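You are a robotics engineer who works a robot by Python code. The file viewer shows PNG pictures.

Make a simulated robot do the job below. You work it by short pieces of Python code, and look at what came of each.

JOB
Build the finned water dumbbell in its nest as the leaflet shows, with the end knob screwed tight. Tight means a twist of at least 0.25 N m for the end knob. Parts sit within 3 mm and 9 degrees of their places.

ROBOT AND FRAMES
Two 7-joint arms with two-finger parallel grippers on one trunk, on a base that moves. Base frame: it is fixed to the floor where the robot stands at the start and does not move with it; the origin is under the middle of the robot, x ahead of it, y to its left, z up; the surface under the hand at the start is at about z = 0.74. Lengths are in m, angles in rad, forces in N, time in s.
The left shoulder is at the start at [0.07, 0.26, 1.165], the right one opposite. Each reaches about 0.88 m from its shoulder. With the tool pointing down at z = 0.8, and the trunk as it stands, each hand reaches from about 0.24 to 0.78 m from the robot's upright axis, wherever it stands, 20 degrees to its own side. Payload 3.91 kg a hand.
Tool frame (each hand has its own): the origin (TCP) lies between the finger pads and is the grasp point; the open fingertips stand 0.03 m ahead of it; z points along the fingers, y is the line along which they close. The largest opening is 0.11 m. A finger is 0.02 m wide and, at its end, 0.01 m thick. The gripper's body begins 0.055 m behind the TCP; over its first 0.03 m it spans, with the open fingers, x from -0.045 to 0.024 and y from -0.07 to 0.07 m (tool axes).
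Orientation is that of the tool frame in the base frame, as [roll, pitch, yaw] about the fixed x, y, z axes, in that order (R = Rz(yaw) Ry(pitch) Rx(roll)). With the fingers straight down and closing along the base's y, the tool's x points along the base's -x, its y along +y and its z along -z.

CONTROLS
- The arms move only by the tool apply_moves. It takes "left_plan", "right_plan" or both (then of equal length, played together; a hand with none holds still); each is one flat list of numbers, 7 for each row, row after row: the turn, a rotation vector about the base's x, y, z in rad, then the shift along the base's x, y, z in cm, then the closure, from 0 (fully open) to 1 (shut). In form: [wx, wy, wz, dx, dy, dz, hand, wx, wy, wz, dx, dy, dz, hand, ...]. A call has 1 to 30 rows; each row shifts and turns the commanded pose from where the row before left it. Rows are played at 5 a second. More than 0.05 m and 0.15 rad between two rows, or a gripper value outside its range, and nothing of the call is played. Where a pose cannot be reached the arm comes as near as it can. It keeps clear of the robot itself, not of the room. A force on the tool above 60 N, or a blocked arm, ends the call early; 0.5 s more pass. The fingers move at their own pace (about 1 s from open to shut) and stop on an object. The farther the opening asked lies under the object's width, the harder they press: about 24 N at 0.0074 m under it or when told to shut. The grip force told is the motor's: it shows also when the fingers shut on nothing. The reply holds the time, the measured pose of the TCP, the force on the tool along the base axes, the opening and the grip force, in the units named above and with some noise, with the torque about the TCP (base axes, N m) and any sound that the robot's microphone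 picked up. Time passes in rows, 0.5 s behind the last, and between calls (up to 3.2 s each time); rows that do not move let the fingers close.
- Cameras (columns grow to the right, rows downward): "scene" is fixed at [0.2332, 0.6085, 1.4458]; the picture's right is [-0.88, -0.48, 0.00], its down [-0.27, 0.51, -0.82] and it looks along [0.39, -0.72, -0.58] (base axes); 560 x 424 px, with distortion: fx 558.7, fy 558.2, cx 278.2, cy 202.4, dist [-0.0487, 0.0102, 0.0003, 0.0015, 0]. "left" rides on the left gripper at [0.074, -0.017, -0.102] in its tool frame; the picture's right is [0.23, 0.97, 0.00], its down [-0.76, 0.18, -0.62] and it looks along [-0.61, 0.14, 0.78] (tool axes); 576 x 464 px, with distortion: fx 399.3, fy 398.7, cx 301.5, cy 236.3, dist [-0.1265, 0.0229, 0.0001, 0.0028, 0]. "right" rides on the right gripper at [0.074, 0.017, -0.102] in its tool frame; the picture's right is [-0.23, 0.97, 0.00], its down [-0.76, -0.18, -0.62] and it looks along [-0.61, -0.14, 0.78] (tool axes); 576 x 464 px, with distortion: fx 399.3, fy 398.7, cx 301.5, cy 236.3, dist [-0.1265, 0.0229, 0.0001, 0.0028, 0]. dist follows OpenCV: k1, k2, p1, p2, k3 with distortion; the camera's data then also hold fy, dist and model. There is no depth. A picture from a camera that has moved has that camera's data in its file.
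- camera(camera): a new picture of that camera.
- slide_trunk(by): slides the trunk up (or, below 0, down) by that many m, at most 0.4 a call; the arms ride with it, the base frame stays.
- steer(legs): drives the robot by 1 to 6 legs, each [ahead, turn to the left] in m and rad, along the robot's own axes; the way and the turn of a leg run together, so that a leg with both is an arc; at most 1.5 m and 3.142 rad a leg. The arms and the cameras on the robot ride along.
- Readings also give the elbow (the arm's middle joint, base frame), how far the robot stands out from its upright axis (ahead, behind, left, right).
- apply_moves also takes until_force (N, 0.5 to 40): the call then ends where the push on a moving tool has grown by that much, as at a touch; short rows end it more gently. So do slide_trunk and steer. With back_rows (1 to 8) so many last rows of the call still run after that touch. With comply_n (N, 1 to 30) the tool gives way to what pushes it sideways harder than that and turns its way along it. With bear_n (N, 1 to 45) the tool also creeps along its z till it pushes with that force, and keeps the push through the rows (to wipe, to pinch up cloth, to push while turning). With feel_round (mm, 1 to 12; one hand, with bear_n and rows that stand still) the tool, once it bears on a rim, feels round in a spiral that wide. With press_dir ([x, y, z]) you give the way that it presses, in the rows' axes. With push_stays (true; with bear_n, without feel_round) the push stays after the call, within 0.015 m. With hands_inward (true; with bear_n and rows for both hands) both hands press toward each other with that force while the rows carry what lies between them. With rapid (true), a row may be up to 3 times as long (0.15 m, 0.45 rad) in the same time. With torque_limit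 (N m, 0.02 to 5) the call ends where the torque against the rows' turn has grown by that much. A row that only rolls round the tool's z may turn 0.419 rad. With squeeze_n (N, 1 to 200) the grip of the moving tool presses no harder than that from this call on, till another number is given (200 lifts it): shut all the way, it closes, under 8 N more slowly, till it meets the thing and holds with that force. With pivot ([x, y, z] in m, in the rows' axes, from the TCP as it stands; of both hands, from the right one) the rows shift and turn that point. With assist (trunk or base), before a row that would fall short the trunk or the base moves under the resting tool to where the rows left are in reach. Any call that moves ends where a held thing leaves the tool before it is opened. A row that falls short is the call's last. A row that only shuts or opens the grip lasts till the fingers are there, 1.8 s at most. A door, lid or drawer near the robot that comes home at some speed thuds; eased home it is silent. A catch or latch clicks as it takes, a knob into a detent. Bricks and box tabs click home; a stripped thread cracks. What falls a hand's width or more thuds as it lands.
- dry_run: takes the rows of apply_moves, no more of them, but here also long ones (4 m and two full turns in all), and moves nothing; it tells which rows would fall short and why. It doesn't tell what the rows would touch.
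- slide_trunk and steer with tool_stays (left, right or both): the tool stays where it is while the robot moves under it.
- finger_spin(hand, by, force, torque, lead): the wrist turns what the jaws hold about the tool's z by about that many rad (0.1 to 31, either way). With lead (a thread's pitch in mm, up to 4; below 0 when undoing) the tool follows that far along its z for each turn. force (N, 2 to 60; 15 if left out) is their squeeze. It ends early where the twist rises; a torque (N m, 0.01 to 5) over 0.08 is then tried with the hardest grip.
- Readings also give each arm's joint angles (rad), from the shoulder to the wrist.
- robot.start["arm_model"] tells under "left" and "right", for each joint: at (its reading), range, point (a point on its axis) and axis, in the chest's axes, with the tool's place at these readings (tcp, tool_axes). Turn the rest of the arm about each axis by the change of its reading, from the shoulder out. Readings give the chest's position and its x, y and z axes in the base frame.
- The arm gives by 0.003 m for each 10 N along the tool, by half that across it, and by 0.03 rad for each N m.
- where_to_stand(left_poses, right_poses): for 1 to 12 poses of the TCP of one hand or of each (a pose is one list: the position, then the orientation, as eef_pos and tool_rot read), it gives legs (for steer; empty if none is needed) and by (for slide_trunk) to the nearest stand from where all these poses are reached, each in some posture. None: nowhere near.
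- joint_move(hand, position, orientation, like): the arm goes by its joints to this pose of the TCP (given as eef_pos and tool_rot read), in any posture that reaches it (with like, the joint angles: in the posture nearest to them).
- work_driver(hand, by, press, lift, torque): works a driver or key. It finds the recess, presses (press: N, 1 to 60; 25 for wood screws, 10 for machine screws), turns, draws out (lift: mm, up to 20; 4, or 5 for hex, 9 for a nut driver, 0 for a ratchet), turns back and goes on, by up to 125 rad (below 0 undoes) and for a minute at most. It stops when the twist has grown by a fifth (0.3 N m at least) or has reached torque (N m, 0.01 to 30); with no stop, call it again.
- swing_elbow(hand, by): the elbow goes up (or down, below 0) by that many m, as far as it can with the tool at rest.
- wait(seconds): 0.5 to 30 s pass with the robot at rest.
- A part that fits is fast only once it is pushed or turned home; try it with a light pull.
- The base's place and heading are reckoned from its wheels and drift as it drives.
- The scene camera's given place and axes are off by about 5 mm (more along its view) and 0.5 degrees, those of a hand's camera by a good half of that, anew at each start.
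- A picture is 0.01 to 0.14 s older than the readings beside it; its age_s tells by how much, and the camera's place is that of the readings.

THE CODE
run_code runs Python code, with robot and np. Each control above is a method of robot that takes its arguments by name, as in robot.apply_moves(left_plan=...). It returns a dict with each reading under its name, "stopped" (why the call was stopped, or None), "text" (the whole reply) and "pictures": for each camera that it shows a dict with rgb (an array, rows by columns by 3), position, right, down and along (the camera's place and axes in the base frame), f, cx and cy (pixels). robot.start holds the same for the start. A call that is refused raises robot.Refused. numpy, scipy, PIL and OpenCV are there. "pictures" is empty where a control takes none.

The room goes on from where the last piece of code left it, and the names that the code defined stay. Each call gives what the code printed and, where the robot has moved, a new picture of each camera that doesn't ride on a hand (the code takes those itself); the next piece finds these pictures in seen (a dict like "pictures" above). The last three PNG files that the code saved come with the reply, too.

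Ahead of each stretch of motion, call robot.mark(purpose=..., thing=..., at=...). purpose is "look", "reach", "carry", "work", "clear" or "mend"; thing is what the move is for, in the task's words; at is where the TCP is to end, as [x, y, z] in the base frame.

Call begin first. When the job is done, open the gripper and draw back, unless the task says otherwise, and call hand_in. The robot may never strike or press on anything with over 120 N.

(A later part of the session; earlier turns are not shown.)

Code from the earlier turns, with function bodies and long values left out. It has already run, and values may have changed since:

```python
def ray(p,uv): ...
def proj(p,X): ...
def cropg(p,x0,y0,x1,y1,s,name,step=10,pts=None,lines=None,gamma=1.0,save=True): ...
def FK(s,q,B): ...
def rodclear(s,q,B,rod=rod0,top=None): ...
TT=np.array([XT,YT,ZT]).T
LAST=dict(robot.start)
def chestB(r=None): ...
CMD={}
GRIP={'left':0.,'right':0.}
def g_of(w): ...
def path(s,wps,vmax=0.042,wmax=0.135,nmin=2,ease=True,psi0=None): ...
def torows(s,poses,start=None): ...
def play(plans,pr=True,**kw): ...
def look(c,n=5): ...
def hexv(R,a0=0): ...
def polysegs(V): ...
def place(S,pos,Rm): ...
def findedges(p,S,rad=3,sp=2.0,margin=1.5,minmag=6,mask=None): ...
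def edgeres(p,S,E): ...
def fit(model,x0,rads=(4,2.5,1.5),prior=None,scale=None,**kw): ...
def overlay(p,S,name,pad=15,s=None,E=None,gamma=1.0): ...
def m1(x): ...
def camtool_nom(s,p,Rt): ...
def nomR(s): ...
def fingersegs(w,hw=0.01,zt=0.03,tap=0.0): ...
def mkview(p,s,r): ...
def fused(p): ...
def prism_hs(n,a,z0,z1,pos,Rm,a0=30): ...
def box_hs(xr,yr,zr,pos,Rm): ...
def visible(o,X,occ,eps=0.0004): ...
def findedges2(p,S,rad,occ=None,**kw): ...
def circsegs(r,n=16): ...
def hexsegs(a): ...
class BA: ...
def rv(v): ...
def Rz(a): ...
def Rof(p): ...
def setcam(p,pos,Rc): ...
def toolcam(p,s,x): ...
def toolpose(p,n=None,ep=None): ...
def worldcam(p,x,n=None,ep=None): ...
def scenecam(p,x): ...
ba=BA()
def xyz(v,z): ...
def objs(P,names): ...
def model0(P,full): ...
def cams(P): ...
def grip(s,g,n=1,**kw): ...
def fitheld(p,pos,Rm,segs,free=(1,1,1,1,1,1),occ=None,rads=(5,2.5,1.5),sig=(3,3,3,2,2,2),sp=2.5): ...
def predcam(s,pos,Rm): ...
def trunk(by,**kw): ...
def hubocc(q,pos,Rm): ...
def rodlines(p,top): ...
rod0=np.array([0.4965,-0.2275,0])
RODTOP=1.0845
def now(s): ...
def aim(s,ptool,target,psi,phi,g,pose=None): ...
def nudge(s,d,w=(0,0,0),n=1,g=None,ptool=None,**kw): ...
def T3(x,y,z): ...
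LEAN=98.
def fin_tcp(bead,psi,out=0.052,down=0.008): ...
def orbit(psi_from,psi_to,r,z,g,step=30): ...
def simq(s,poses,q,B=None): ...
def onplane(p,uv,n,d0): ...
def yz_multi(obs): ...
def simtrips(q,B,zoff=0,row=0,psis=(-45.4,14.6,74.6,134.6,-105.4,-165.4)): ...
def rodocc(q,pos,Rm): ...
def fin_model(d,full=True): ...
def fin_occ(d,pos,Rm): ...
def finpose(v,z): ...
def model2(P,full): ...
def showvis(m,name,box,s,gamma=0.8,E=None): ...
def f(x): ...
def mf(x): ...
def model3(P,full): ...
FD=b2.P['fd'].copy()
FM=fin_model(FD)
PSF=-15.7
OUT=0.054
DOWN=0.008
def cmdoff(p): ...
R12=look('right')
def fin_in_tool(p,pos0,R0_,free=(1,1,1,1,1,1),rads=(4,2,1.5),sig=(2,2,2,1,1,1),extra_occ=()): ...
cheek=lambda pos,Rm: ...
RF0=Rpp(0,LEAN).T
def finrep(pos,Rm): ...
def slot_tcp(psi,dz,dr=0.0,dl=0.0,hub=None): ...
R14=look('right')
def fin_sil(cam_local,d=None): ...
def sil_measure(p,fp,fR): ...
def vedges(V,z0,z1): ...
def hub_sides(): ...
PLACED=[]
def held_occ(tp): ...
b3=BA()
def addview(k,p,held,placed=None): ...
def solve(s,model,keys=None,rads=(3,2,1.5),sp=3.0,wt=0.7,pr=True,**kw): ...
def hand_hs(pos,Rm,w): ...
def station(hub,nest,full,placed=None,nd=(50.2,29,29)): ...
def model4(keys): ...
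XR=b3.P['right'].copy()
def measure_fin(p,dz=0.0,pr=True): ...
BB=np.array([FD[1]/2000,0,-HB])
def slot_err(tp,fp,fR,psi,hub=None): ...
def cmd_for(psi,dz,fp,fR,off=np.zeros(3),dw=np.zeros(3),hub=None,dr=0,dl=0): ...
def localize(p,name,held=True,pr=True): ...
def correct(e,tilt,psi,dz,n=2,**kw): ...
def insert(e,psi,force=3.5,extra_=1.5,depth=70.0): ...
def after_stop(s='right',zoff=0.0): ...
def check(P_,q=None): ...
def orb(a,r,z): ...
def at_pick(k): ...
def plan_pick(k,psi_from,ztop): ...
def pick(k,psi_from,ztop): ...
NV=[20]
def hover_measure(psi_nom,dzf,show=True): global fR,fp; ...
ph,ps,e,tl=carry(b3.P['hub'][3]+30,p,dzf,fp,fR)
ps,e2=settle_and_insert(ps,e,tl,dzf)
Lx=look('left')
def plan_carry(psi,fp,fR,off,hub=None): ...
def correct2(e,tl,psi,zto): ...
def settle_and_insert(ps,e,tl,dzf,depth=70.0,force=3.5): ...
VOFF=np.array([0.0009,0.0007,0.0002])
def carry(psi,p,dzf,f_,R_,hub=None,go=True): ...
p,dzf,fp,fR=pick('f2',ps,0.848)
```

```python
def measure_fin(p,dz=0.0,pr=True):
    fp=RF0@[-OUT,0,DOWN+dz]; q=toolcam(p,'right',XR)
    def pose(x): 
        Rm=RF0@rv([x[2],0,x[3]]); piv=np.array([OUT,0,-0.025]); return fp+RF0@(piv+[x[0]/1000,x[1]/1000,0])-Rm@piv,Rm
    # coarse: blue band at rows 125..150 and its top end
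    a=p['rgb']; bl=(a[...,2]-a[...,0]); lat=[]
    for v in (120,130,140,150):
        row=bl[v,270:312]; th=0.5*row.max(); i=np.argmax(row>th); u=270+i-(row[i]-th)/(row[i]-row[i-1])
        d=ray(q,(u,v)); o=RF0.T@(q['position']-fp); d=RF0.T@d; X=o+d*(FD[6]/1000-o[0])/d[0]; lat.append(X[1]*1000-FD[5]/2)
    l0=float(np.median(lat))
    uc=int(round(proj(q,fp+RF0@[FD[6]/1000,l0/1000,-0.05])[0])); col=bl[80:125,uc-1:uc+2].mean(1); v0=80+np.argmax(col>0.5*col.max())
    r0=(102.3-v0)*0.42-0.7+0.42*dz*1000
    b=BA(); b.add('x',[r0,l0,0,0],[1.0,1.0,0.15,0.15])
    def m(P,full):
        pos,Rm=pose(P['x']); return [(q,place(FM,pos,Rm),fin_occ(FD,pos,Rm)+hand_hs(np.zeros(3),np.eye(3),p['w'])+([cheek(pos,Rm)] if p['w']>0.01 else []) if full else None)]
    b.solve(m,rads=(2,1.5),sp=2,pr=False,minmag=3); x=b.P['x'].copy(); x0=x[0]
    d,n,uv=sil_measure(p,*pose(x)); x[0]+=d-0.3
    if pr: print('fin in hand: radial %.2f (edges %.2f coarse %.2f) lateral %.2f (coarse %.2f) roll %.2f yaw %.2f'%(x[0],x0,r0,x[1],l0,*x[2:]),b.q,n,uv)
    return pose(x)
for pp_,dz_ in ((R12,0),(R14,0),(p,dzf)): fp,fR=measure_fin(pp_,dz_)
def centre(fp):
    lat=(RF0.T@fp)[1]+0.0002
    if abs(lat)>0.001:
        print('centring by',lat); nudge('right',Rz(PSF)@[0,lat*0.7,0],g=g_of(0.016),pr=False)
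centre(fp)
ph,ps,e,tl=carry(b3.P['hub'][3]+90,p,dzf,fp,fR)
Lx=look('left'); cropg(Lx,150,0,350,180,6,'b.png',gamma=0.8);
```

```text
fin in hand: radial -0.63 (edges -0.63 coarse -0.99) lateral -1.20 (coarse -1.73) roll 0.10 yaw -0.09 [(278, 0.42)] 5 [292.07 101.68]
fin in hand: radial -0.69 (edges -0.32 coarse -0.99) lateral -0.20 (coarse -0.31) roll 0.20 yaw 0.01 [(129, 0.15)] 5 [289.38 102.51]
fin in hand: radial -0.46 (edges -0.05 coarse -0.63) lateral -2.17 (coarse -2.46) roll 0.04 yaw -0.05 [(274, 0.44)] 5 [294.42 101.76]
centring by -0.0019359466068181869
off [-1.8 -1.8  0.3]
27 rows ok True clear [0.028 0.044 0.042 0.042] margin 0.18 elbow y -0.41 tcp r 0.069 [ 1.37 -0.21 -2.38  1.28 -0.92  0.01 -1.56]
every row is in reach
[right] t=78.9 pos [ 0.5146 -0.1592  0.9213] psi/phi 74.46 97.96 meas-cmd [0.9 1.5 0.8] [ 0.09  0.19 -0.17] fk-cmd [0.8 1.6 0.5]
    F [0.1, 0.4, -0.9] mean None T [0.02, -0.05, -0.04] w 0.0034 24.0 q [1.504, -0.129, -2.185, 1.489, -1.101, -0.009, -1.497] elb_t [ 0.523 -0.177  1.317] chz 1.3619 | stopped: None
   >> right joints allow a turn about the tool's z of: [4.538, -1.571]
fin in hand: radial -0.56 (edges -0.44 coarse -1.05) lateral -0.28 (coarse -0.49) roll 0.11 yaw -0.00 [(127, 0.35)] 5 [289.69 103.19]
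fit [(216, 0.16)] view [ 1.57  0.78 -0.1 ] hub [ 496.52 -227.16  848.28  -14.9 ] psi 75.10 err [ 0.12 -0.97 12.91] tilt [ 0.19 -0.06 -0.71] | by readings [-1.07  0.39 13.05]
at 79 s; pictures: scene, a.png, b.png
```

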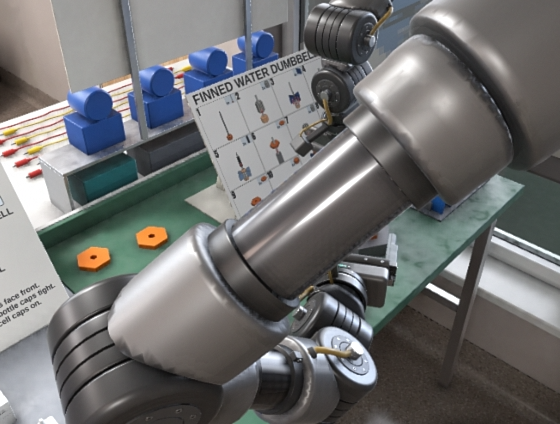

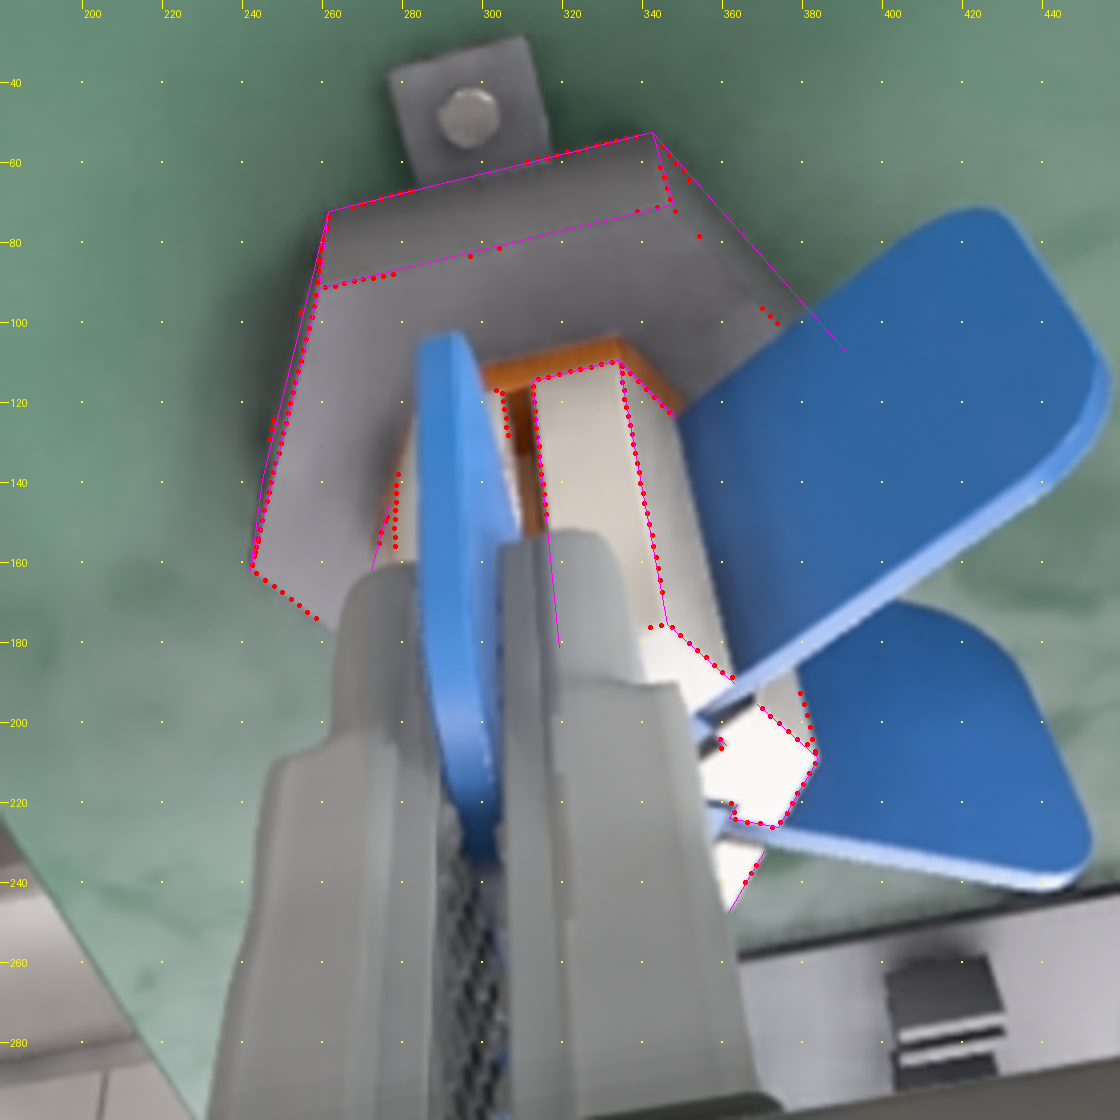

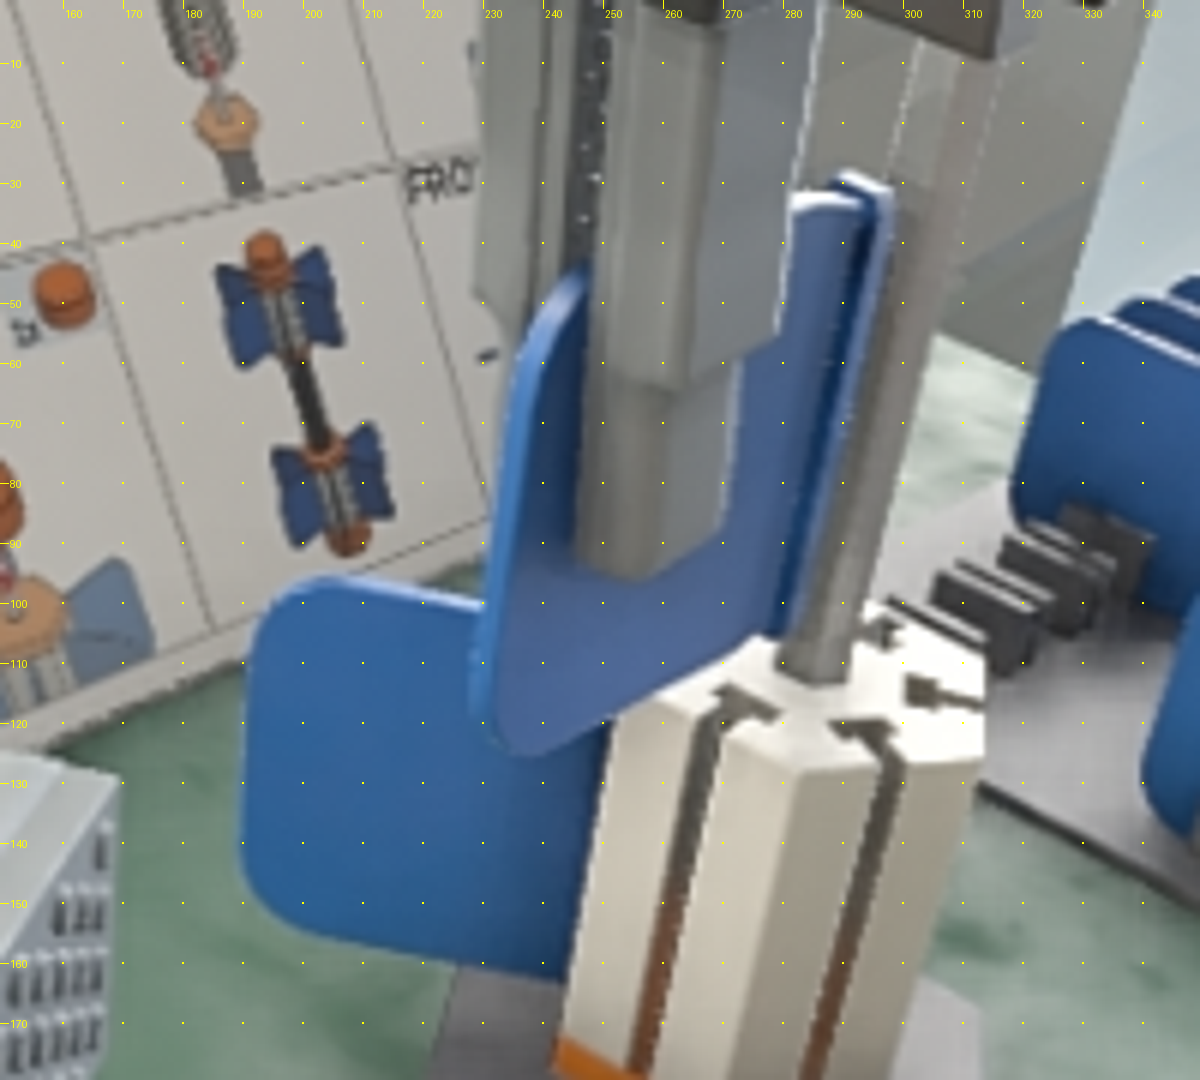

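```python
ps,e2=settle_and_insert(ps,e,tl,dzf)
Lx=look('left'); cropg(Lx,170,40,370,240,5,'b.png',gamma=0.8);
```

```text
fin in hand: radial -0.65 (edges -0.65 coarse -1.05) lateral -0.26 (coarse -0.48) roll 0.15 yaw -0.03 [(129, 0.33)] 5 [289.69 103.41]
fit [(213, 0.15)] view [ 1.75  0.8  -0.04] hub [ 496.55 -227.05  848.22  -14.87] psi 75.13 err [0.3  0.1  1.57] tilt [ 0.22 -0.08  0.06] | by readings [-0.95  1.63  1.63]
[right] t=84.3 pos [ 0.5149 -0.1593  0.8381] psi/phi 75.16 98.02 meas-cmd [2.7 1.4 0.6] [ 0.    0.09 -0.03] fk-cmd [2.  0.4 0.6]
    F [-0.2, 0.3, 0.6] mean None T [-0.03, 0.04, -0.02] w 0.0034 24.4 q [1.246, -0.129, -2.115, 1.206, -1.138, -0.157, -1.74] elb_t [ 0.499 -0.178  1.233] chz 1.3653 | stopped: stopped in row 19 (right hand): the force on the tool changed by as much as was asked; the commanded pose now lies on the row's line, as far along as the tool got
   >> right joints allow a turn about the tool's z of: [4.887, -1.571]
   >> stopped in row 19 (right hand): the force on the tool changed by as much as was asked; the commanded pose now lies on the row's line, as far along as the tool got
end [ -1.64  -0.29 -70.21] sil (0.3483754556600079, 5, array([289.66, 103.27]))
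at 84 s; pictures: scene, a.png, b.png
```

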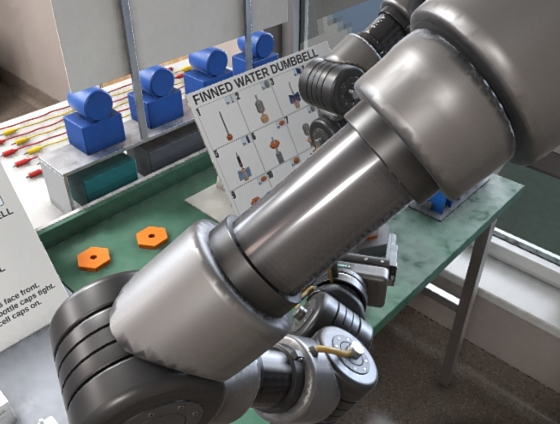

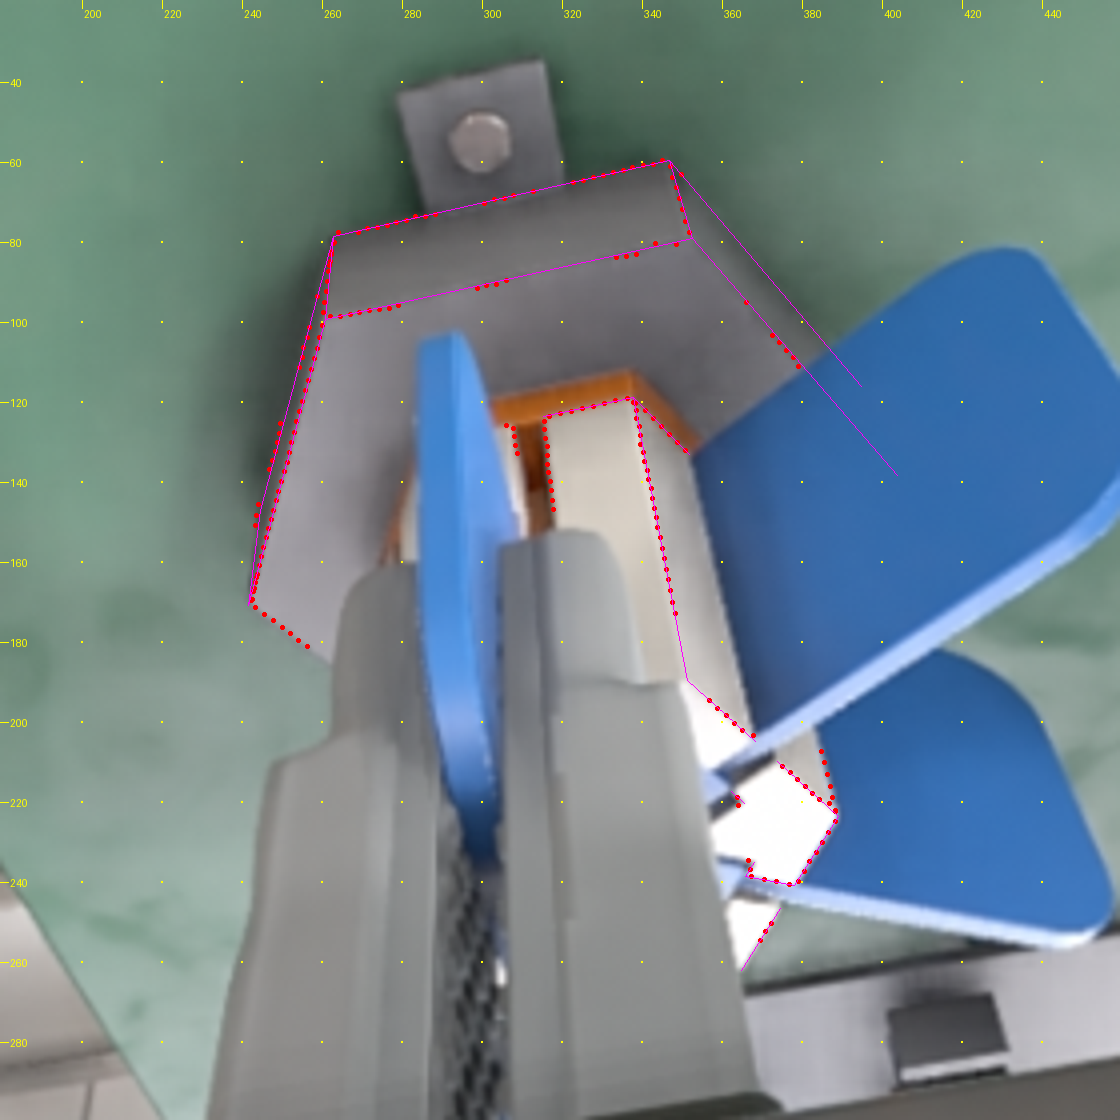

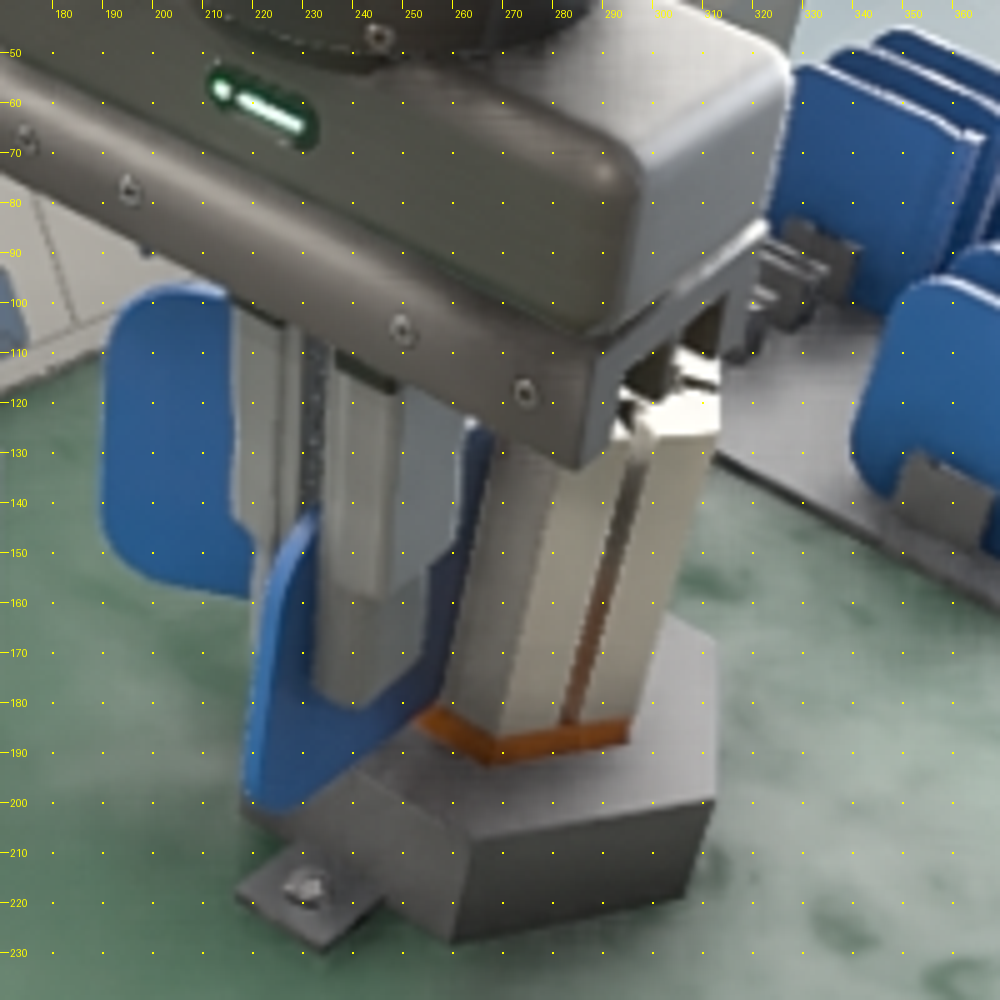

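```python
PLACED.append((ps,0.8478))
print(rodclear('right',np.array(LAST['right_joint angles']),chestB(),rod0), FK('right',LAST['right_joint angles'],chestB())[2][3:]@TT)
Sx=look('scene'); q=scenecam(Sx,ba.P['scene']); pts_=FK('right',LAST['right_joint angles'],chestB())[2]
cropg(q,270,0,450,170,6,'b.png',gamma=0.7,pts=proj(q,np.r_[pts_[3:],[rod0+[0,0,RODTOP]]]))
OFFPICK=np.array([-0.001,-0.0012,0.0]); VOFF=np.array([0.0013,0.0007,0.0])
p,dzf,fp,fR=pick('f3',ps,0.848)
_=carry(b3.P['hub'][3]+150,p,dzf,fp,fR,go=False)
cropg(p,150,0,500,330,2.5,'a.png',step=20);
```

```text
[0.0137 0.0455 0.0427 0.0428] [[ 0.5007 -0.1747  1.2315]
 [ 0.5506  0.0142  1.1023]
 [ 0.5385  0.0053  1.0262]
 [ 0.5384 -0.0025  0.9717]]
29 rows ok True clear [0.013 0.044 0.041 0.042] margin 0.10 elbow y -0.44 tcp r 0.069 [ 1.12  0.49 -1.86  0.71 -1.07  0.13 -1.26]
[right] t=91.2 pos [ 0.4979 -0.5376  0.8076] psi/phi -15.59 98.02 meas-cmd [0.3 0.9 1. ] [0.04 0.01 0.11] fk-cmd [1.1 0.8 1.2]
    F [-0.7, 0.2, -0.4] mean None T [0.01, -0.04, 0.0] w 0.0264 0.0 q [1.189, 0.48, -2.094, 0.803, -0.942, 0.255, -1.096] elb_t [ 0.47  -0.402  1.222] chz 1.3654 | stopped: None
   >> right joints allow a turn about the tool's z of: [6.283, -2.269]
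fin: bead top [-53.42   1.13   6.79] bead bottom centre [-51.14   1.1  -62.42] tilt [-0.02  0.06 -0.04]
fin in hand: radial 0.93 (edges 1.55 coarse 0.18) lateral 0.13 (coarse 0.22) roll -0.04 yaw -0.07 [(286, 0.42)] 5 [287.82  97.49]
off [-1.5 -1.  -1.3]
36 rows ok True clear [0.021 0.039 0.043 0.043] margin 0.13 elbow y -0.43 tcp r 0.070 [ 1.39 -0.12 -2.44  1.68 -0.84 -0.36 -2.39]
every row is in reach
at 91 s; pictures: scene, b.png, a.png
```

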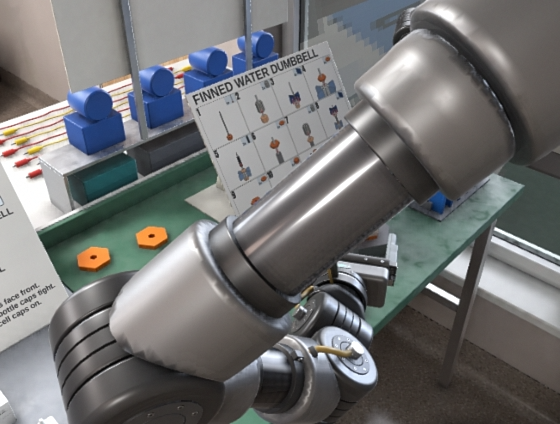

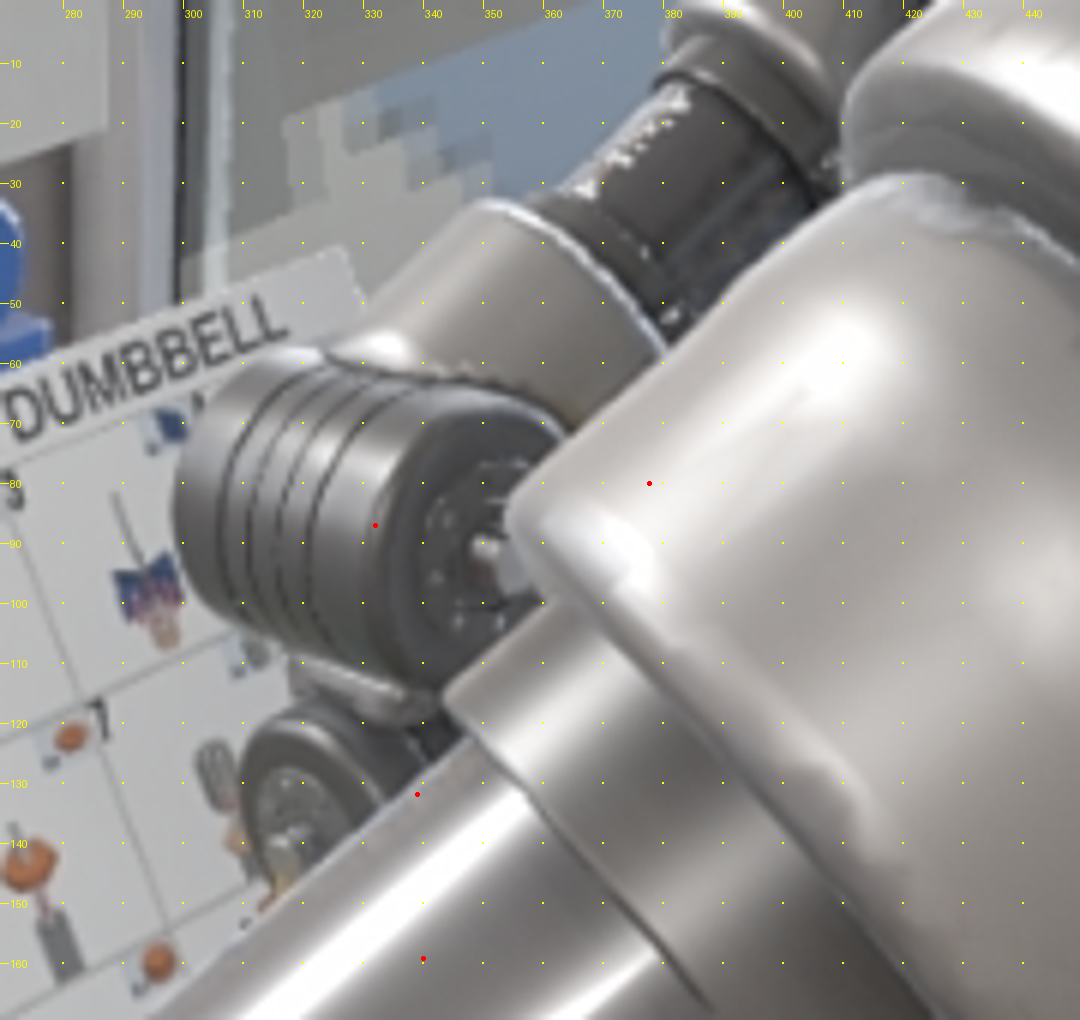

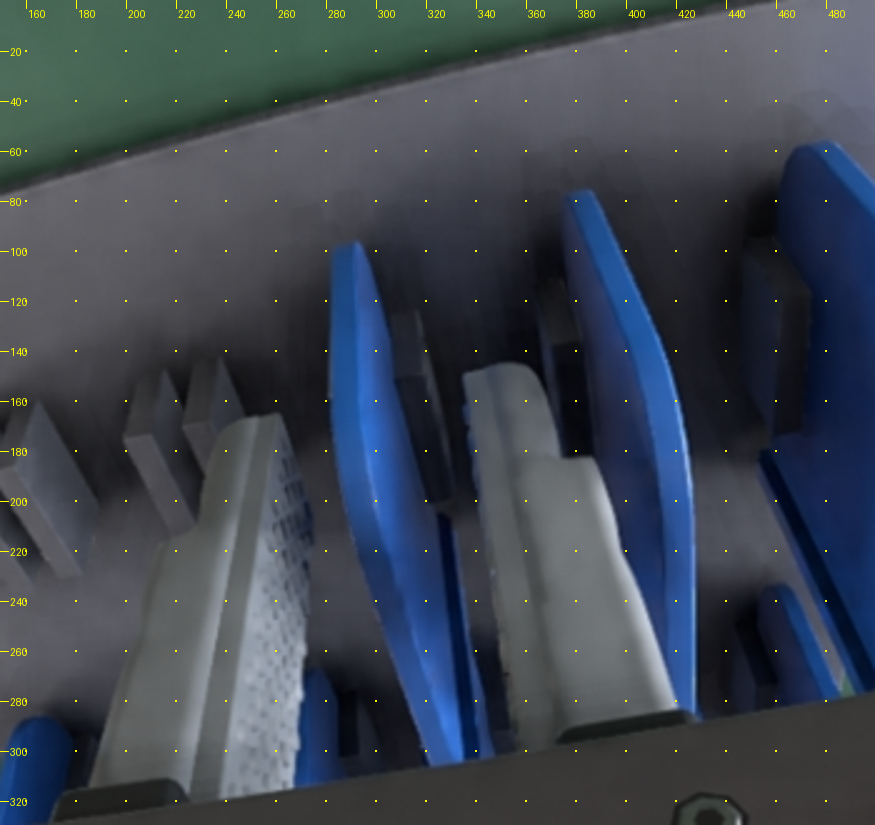

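```python
centre(fp)
ph,ps,e,tl=carry(b3.P['hub'][3]+150,p,dzf,fp,fR)
print(rodclear('right',np.array(LAST['right_joint angles']),chestB(),rod0))
check([(CMD['right'][0]-[0,0,z],CMD['right'][1],1) for z in (0.025,0.05,0.082)])
Lx=look('left'); cropg(Lx,150,0,450,240,4,'b.png',gamma=0.8);
```

```text
off [-1.5 -1.  -1.3]
36 rows ok True clear [0.021 0.039 0.043 0.043] margin 0.13 elbow y -0.43 tcp r 0.070 [ 1.39 -0.12 -2.44  1.68 -0.84 -0.36 -2.39]
every row is in reach
[right] t=99.3 pos [ 0.447  -0.1779  0.9226] psi/phi 134.82 98.08 meas-cmd [1.3 1.  1.7] [-0.03 -0.08 -0.31] fk-cmd [2.5 1.8 0. ]
    F [-0.4, 0.3, 0.0] mean None T [-0.04, 0.0, 0.01] w 0.0033 24.2 q [1.494, -0.035, -2.217, 1.874, -1.079, -0.353, -2.3] elb_t [ 0.527 -0.209  1.32 ] chz 1.3661 | stopped: None
   >> right joints allow a turn about the tool's z of: [5.411, -0.698]
fin in hand: radial 0.91 (edges 0.96 coarse 0.18) lateral -0.10 (coarse -0.24) roll -0.10 yaw -0.00 [(122, 0.22)] 5 [288.53  97.36]
fit [(275, 0.16)] view [ 1.01  1.25 -0.25] hub [ 496.6  -227.02  848.2   -14.65] psi 135.35 err [ 0.17 -2.16 11.47] tilt [-0.17  0.15 -0.48] | by readings [ 0.01 -0.5  11.72]
[0.0745 0.0492 0.0433 0.0433]
3 rows ok True clear [0.014 0.035 0.043 0.043] margin 0.26 elbow y -0.21 tcp r 0.070 [ 1.32 -0.05 -2.31  1.66 -0.96 -0.42 -2.47]
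at 99 s; pictures: scene, a.png, b.png
```

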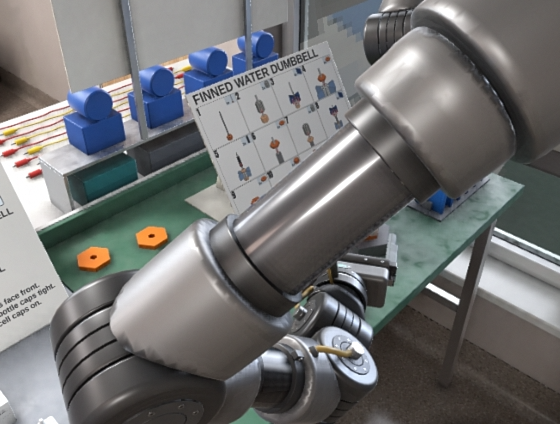

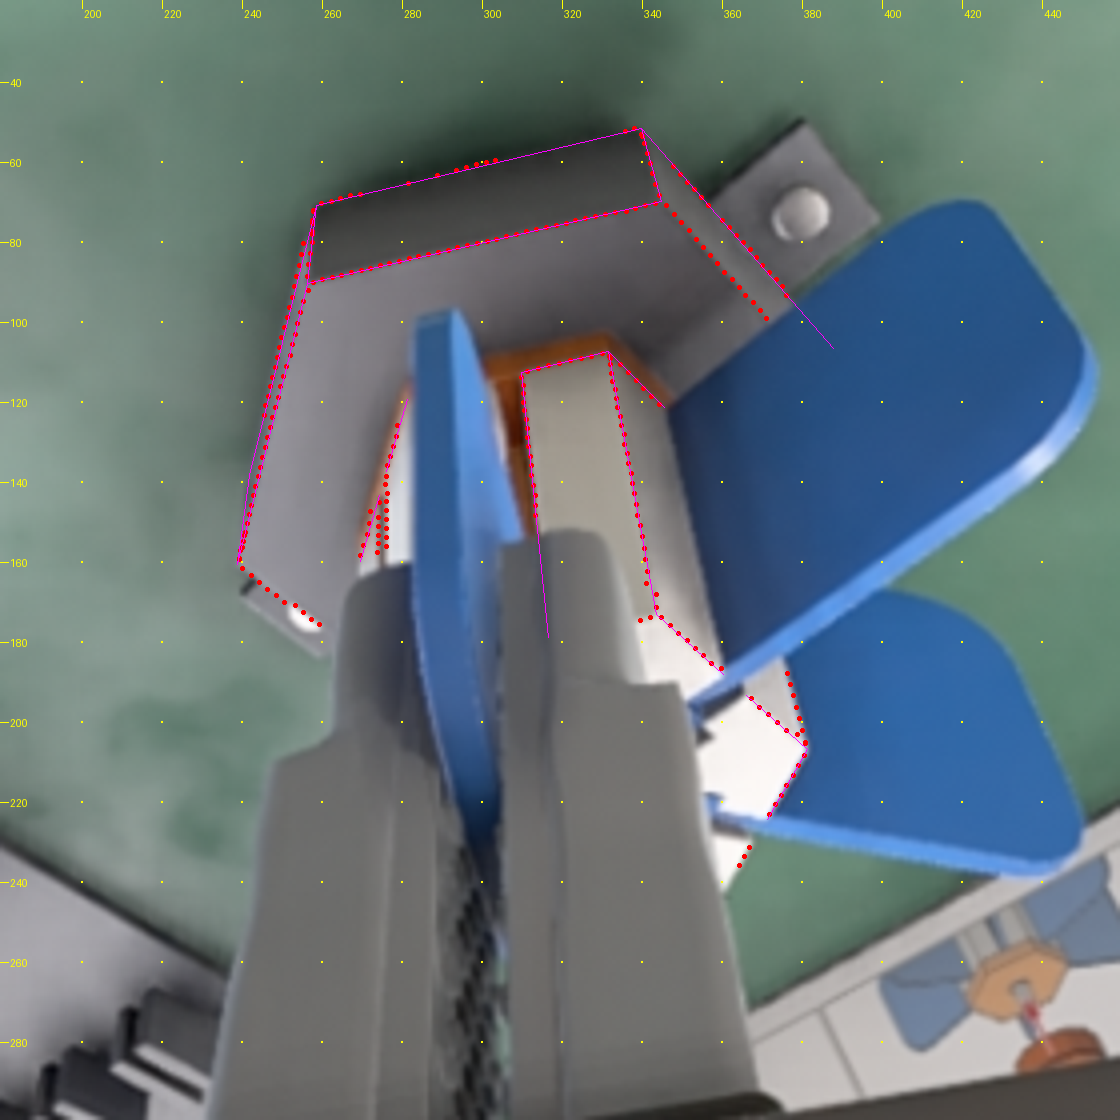

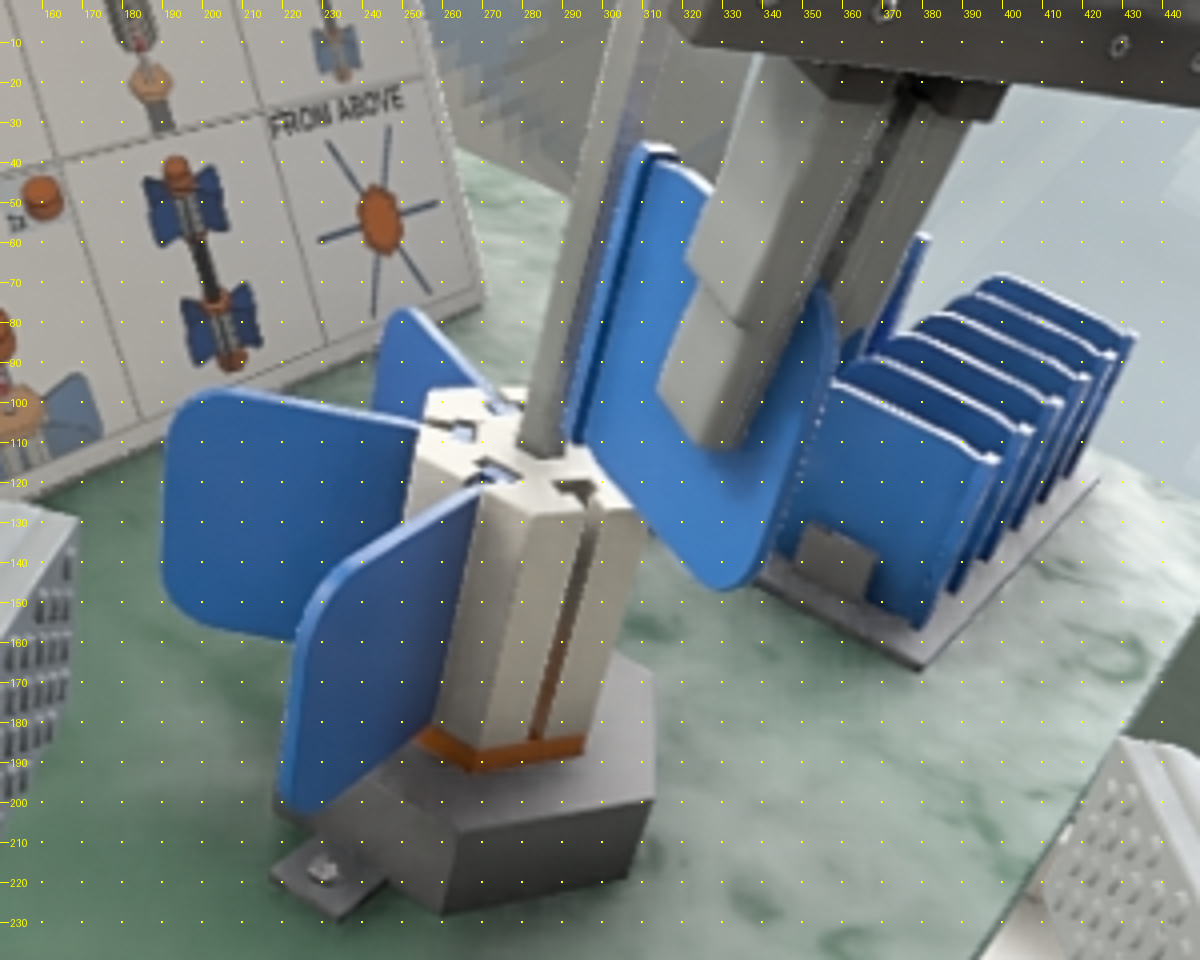

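```python
def rodclear(s,q,B,rod=None,top=None):
    top=top or RODTOP; rod=rod0
    t,R_,pts,axs=FK(s,q,B)
    segs=[(pts[3],pts[4],0.039),(pts[4]-0.03*axs[4],pts[4]+0.03*axs[4],0.043),(pts[5]-0.028*axs[5],pts[5]+0.028*axs[5],0.038),(pts[6],t-0.1*R_[:,2],0.035)]
    out=[]
    for a,b,r in segs:
        X=a+np.linspace(0,1,12)[:,None]*(b-a)
        d=np.sqrt(((X[:,:2]-rod[:2])**2).sum(1)+np.maximum(X[:,2]-top,0)**2)
        out.append(d.min()-r-0.006)
    return np.array(out)
correct2(e,tl,ps,3.0); ph,ps,e,tl=hover_measure(ps,dzf)
if abs(e[0])>0.6 or abs(e[1])>0.9:
    correct2(e*[0.7,0.7,1],tl*0,ps,1.2); ph,ps,e,tl=hover_measure(ps,dzf)
r=insert(e*[0.8,0.7,1],ps,depth=40,extra_=0)
print(rodclear('right',np.array(LAST['right_joint angles']),chestB()))
check([(CMD['right'][0]-[0,0,z],CMD['right'][1],1) for z in (0.015,0.031)])
print(slot_err(now('right'),fp,fR,ps))
```

```text
fin in hand: radial 0.90 (edges 0.37 coarse 0.60) lateral -0.06 (coarse -0.26) roll -0.08 yaw -0.01 [(121, 0.3)] 5 [288.48  97.41]
fit [(267, 0.15)] view [1.   0.49 0.32] hub [ 496.5  -226.97  848.15  -14.88] psi 135.12 err [-0.29  0.96  2.27] tilt [-0.11  0.13 -0.33] | by readings [0.08 2.06 1.95]
fin in hand: radial 0.90 (edges 0.40 coarse 0.60) lateral -0.07 (coarse -0.22) roll -0.10 yaw 0.00 [(120, 0.31)] 5 [288.51  97.4 ]
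fit [(264, 0.15)] view [1.58 0.44 0.13] hub [ 496.51 -227.08  848.13  -14.91] psi 135.09 err [0.66 0.53 1.12] tilt [-0.17  0.09 -0.31] | by readings [1.5  2.01 0.97]
[right] t=103.8 pos [ 0.4468 -0.1786  0.87  ] psi/phi 134.88 98.02 meas-cmd [ 1.6  1.4 -0.2] [ 0.01 -0.04 -0.25] fk-cmd [-0.3  0.5  0.8]
    F [-0.1, 0.5, 0.3] mean None T [0.0, -0.02, 0.03] w 0.0033 24.1 q [1.356, -0.014, -2.218, 1.747, -1.065, -0.426, -2.419] elb_t [ 0.52  -0.218  1.266] chz 1.3664 | stopped: None
   >> right joints allow a turn about the tool's z of: [5.585, -0.698]
[0.0488 0.0324 0.0383 0.0436]
2 rows ok True clear [0.027 0.017 0.038 0.043] margin 0.31 elbow y -0.22 tcp r 0.070 [ 1.29 -0.02 -2.25  1.66 -1.   -0.44 -2.5 ]
(array([  0.1695,   2.0315, -39.8159]), array([-0.1196,  0.0834, -0.2326]))
at 104 s; pictures: scene, a.png
```

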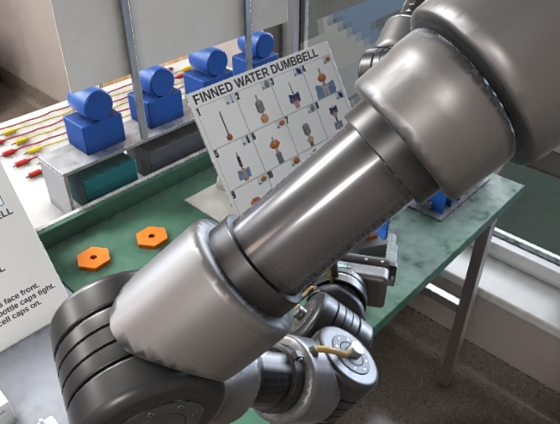

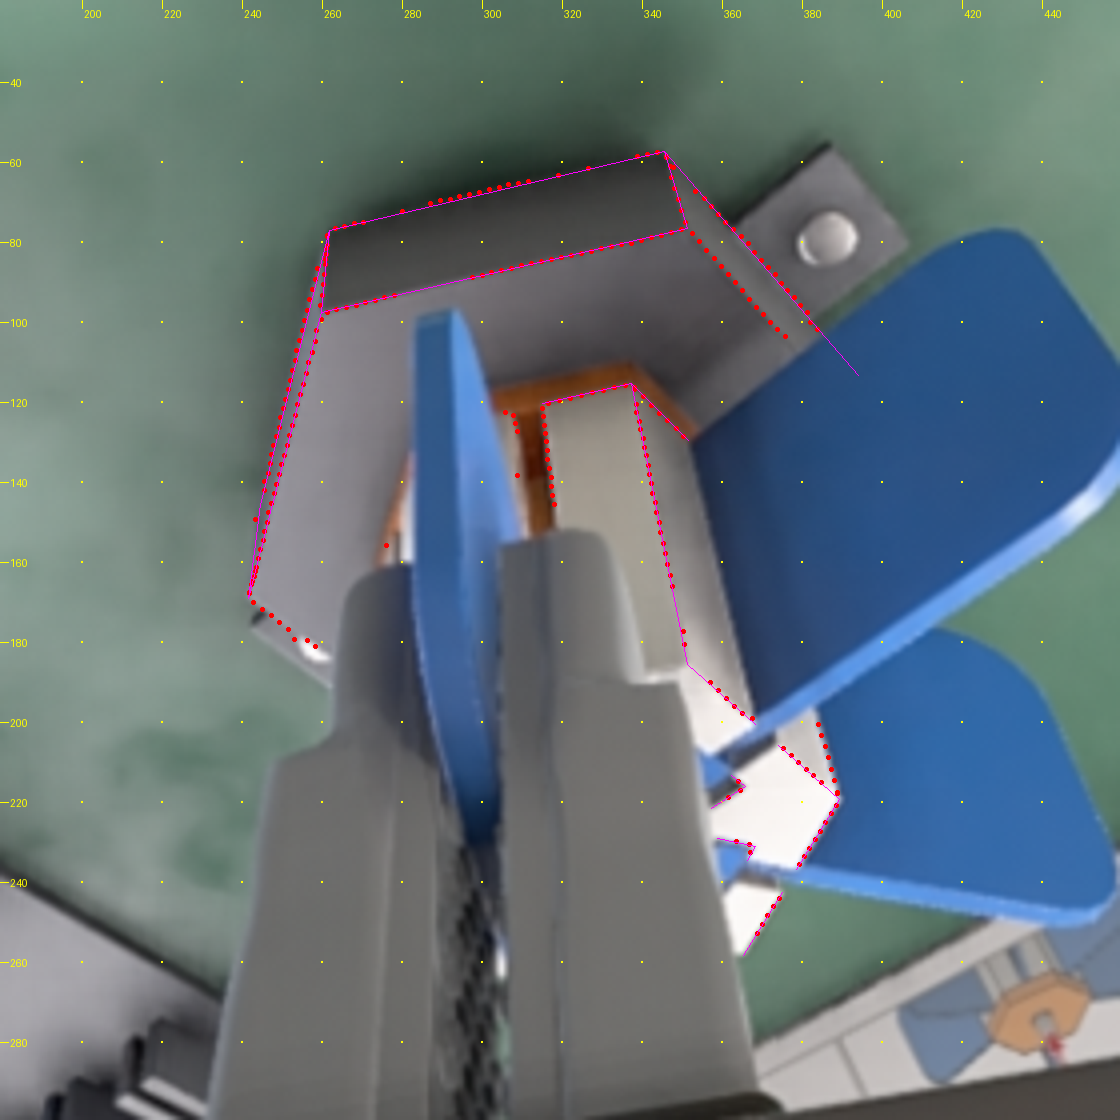

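```python
r=nudge('right',[0,0,-0.032],n=8,until_force=3.5)
e2=slot_err(now('right'),fp,fR,ps)[0]; print(e2,rodclear('right',np.array(LAST['right_joint angles']),chestB()))
if r['stopped']: after_stop()
assert e2[2]<-69
PLACED.append((ps,0.8478))
p,dzf,fp,fR=pick('f4',ps,0.848)
_=carry(b3.P['hub'][3]-150,p,dzf,fp,fR,go=False)
Lx=look('left'); cropg(Lx,150,0,450,240,4,'b.png',gamma=0.8);
```

```text
[right] t=106.2 pos [ 0.4455 -0.1785  0.8394] psi/phi 134.82 98.19 meas-cmd [0.3 1.5 1.2] [-0.11 -0.16 -0.31] fk-cmd [0.8 0.7 2.1]
    F [0.0, -0.1, 0.1] mean None T [0.0, 0.01, 0.01] w 0.0033 24.4 q [1.295, -0.023, -2.25, 1.655, -1.011, -0.443, -2.491] elb_t [ 0.508 -0.217  1.247] chz 1.3664 | stopped: stopped in row 8 (right hand): the force on the tool changed by as much as was asked; the commanded pose now lies on the row's line, as far along as the tool got
   >> right joints allow a turn about the tool's z of: [5.76, -0.698]
   >> stopped in row 8 (right hand): the force on the tool changed by as much as was asked; the commanded pose now lies on the row's line, as far along as the tool got
[  0.28     1.5933 -70.7078] [0.0284 0.019  0.0396 0.0432]
35 rows ok True clear [0.027 0.017 0.038 0.043] margin 0.11 elbow y -0.44 tcp r 0.070 [ 1.11  0.48 -1.89  0.58 -1.06  0.22 -1.36]
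[right] t=114.7 pos [ 0.4899 -0.573   0.8065] psi/phi -15.76 98.02 meas-cmd [ 1.9  0.1 -0.1] [ 0.04  0.01 -0.06] fk-cmd [ 2.3  1.4 -0.6]
    F [-0.6, 0.6, 0.1] mean None T [0.01, -0.01, -0.02] w 0.0262 0.0 q [1.148, 0.482, -2.059, 0.648, -0.97, 0.309, -1.236] elb_t [ 0.462 -0.4    1.213] chz 1.3672 | stopped: None
   >> right joints allow a turn about the tool's z of: [5.061, -2.094]
fin: bead top [-54.62   0.87   8.22] bead bottom centre [-52.27   0.82 -60.99] tilt [-0.04 -0.01 -0.01]
fin in hand: radial -0.11 (edges 0.28 coarse -0.90) lateral 0.63 (coarse 0.45) roll -0.02 yaw -0.07 [(273, 0.39)] 5 [287.32 101.84]
off [-2.7 -0.9  0.2]
27 rows ok True clear [0.041 0.027 0.036 0.046] margin 0.00 elbow y -0.48 tcp r 0.073 [ 0.93  0.44 -1.65  1.78 -1.18 -0.73  2.24]
every row is in reach
at 115 s; pictures: scene, b.png
```

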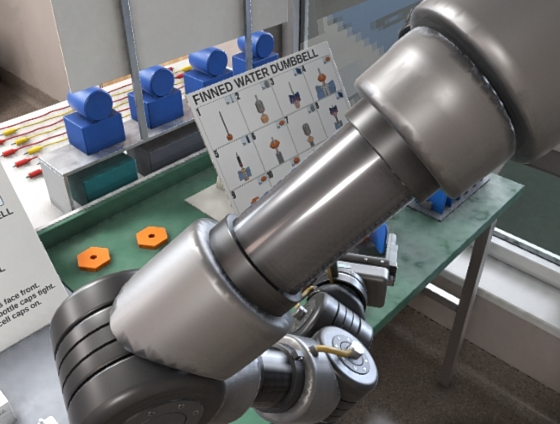

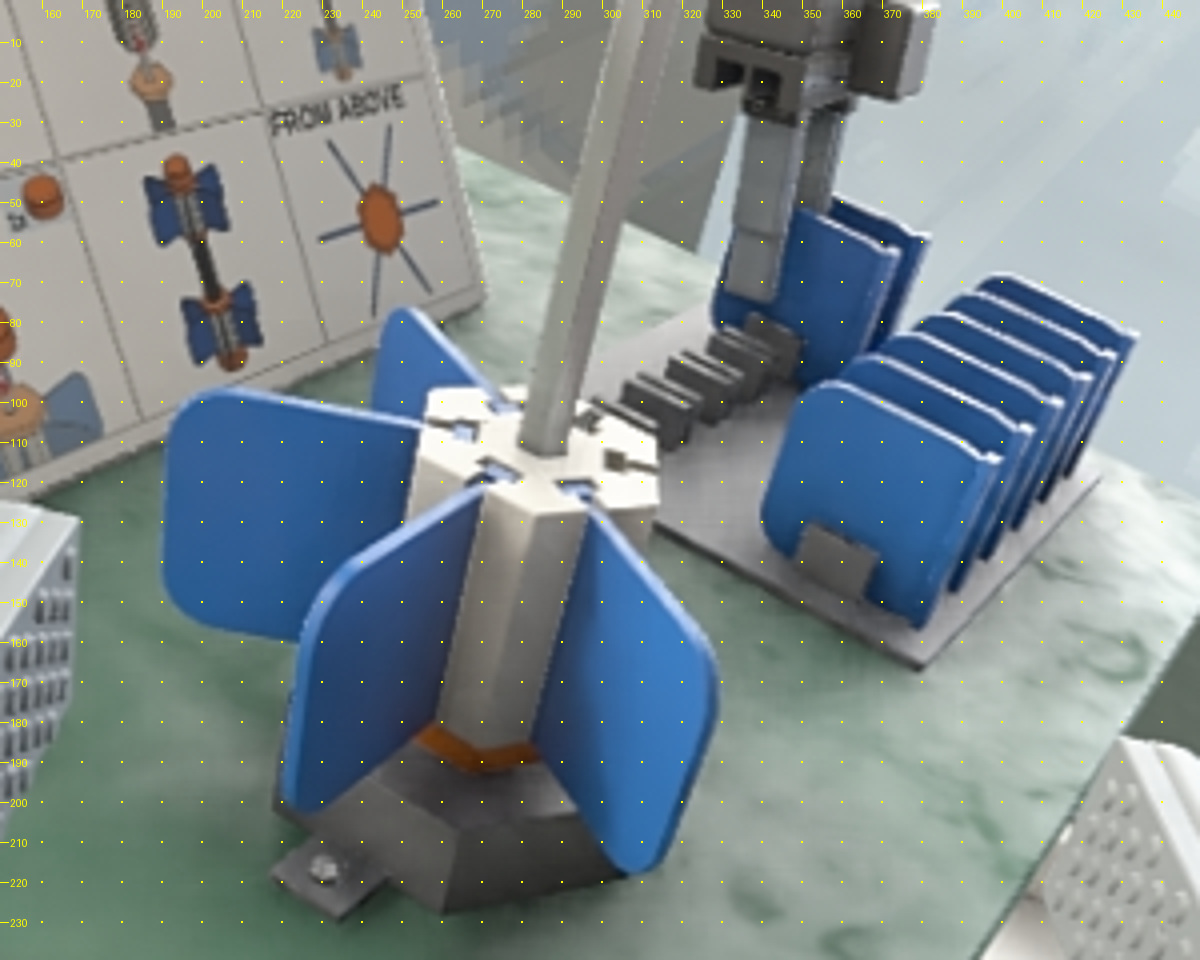

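```python
centre(fp)
ph,ps,e,tl=carry(b3.P['hub'][3]-150,p,dzf,fp,fR)
check([(CMD['right'][0]-[0,0,z],CMD['right'][1],1) for z in (0.025,0.05,0.082)]);
```

```text
off [-2.7 -0.9  0.2]
27 rows ok True clear [0.041 0.027 0.036 0.046] margin 0.00 elbow y -0.48 tcp r 0.073 [ 0.93  0.44 -1.65  1.78 -1.18 -0.73  2.24]
every row is in reach
[right] t=120.7 pos [ 0.4268 -0.2446  0.9217] psi/phi -164.75 98.08 meas-cmd [1.3 1.8 0.9] [-0.18 -0.13  0.15] fk-cmd [ 0.7  2.2 -1.3]
    F [-0.7, 0.3, 0.3] mean None T [0.04, 0.05, -0.03] w 0.0035 24.2 q [1.281, 0.386, -1.909, 2.026, -1.206, -0.562, 2.63] elb_t [ 0.497 -0.364  1.252] chz 1.3645 | stopped: None
   >> right joints allow a turn about the tool's z of: [0.349, -5.76]
fin in hand: radial 0.51 (edges -0.45 coarse -0.06) lateral -0.25 (coarse -0.22) roll -0.13 yaw -0.01 [(115, 0.34)] 5 [289.37  99.81]
fit [(259, 0.2)] view [1.2  1.83 0.22] hub [ 496.61 -227.06  848.16  -14.15] psi -164.15 err [ 0.8  -3.18 11.78] tilt [ 0.07  0.09 -0.72] | by readings [ 2.5  -1.7  11.52]
3 rows ok True clear [0.039 0.025 0.039 0.046] margin 0.32 elbow y -0.37 tcp r 0.073 [ 1.12  0.39 -1.95  1.81 -1.   -0.63  2.35]
at 121 s; pictures: scene, a.png
```

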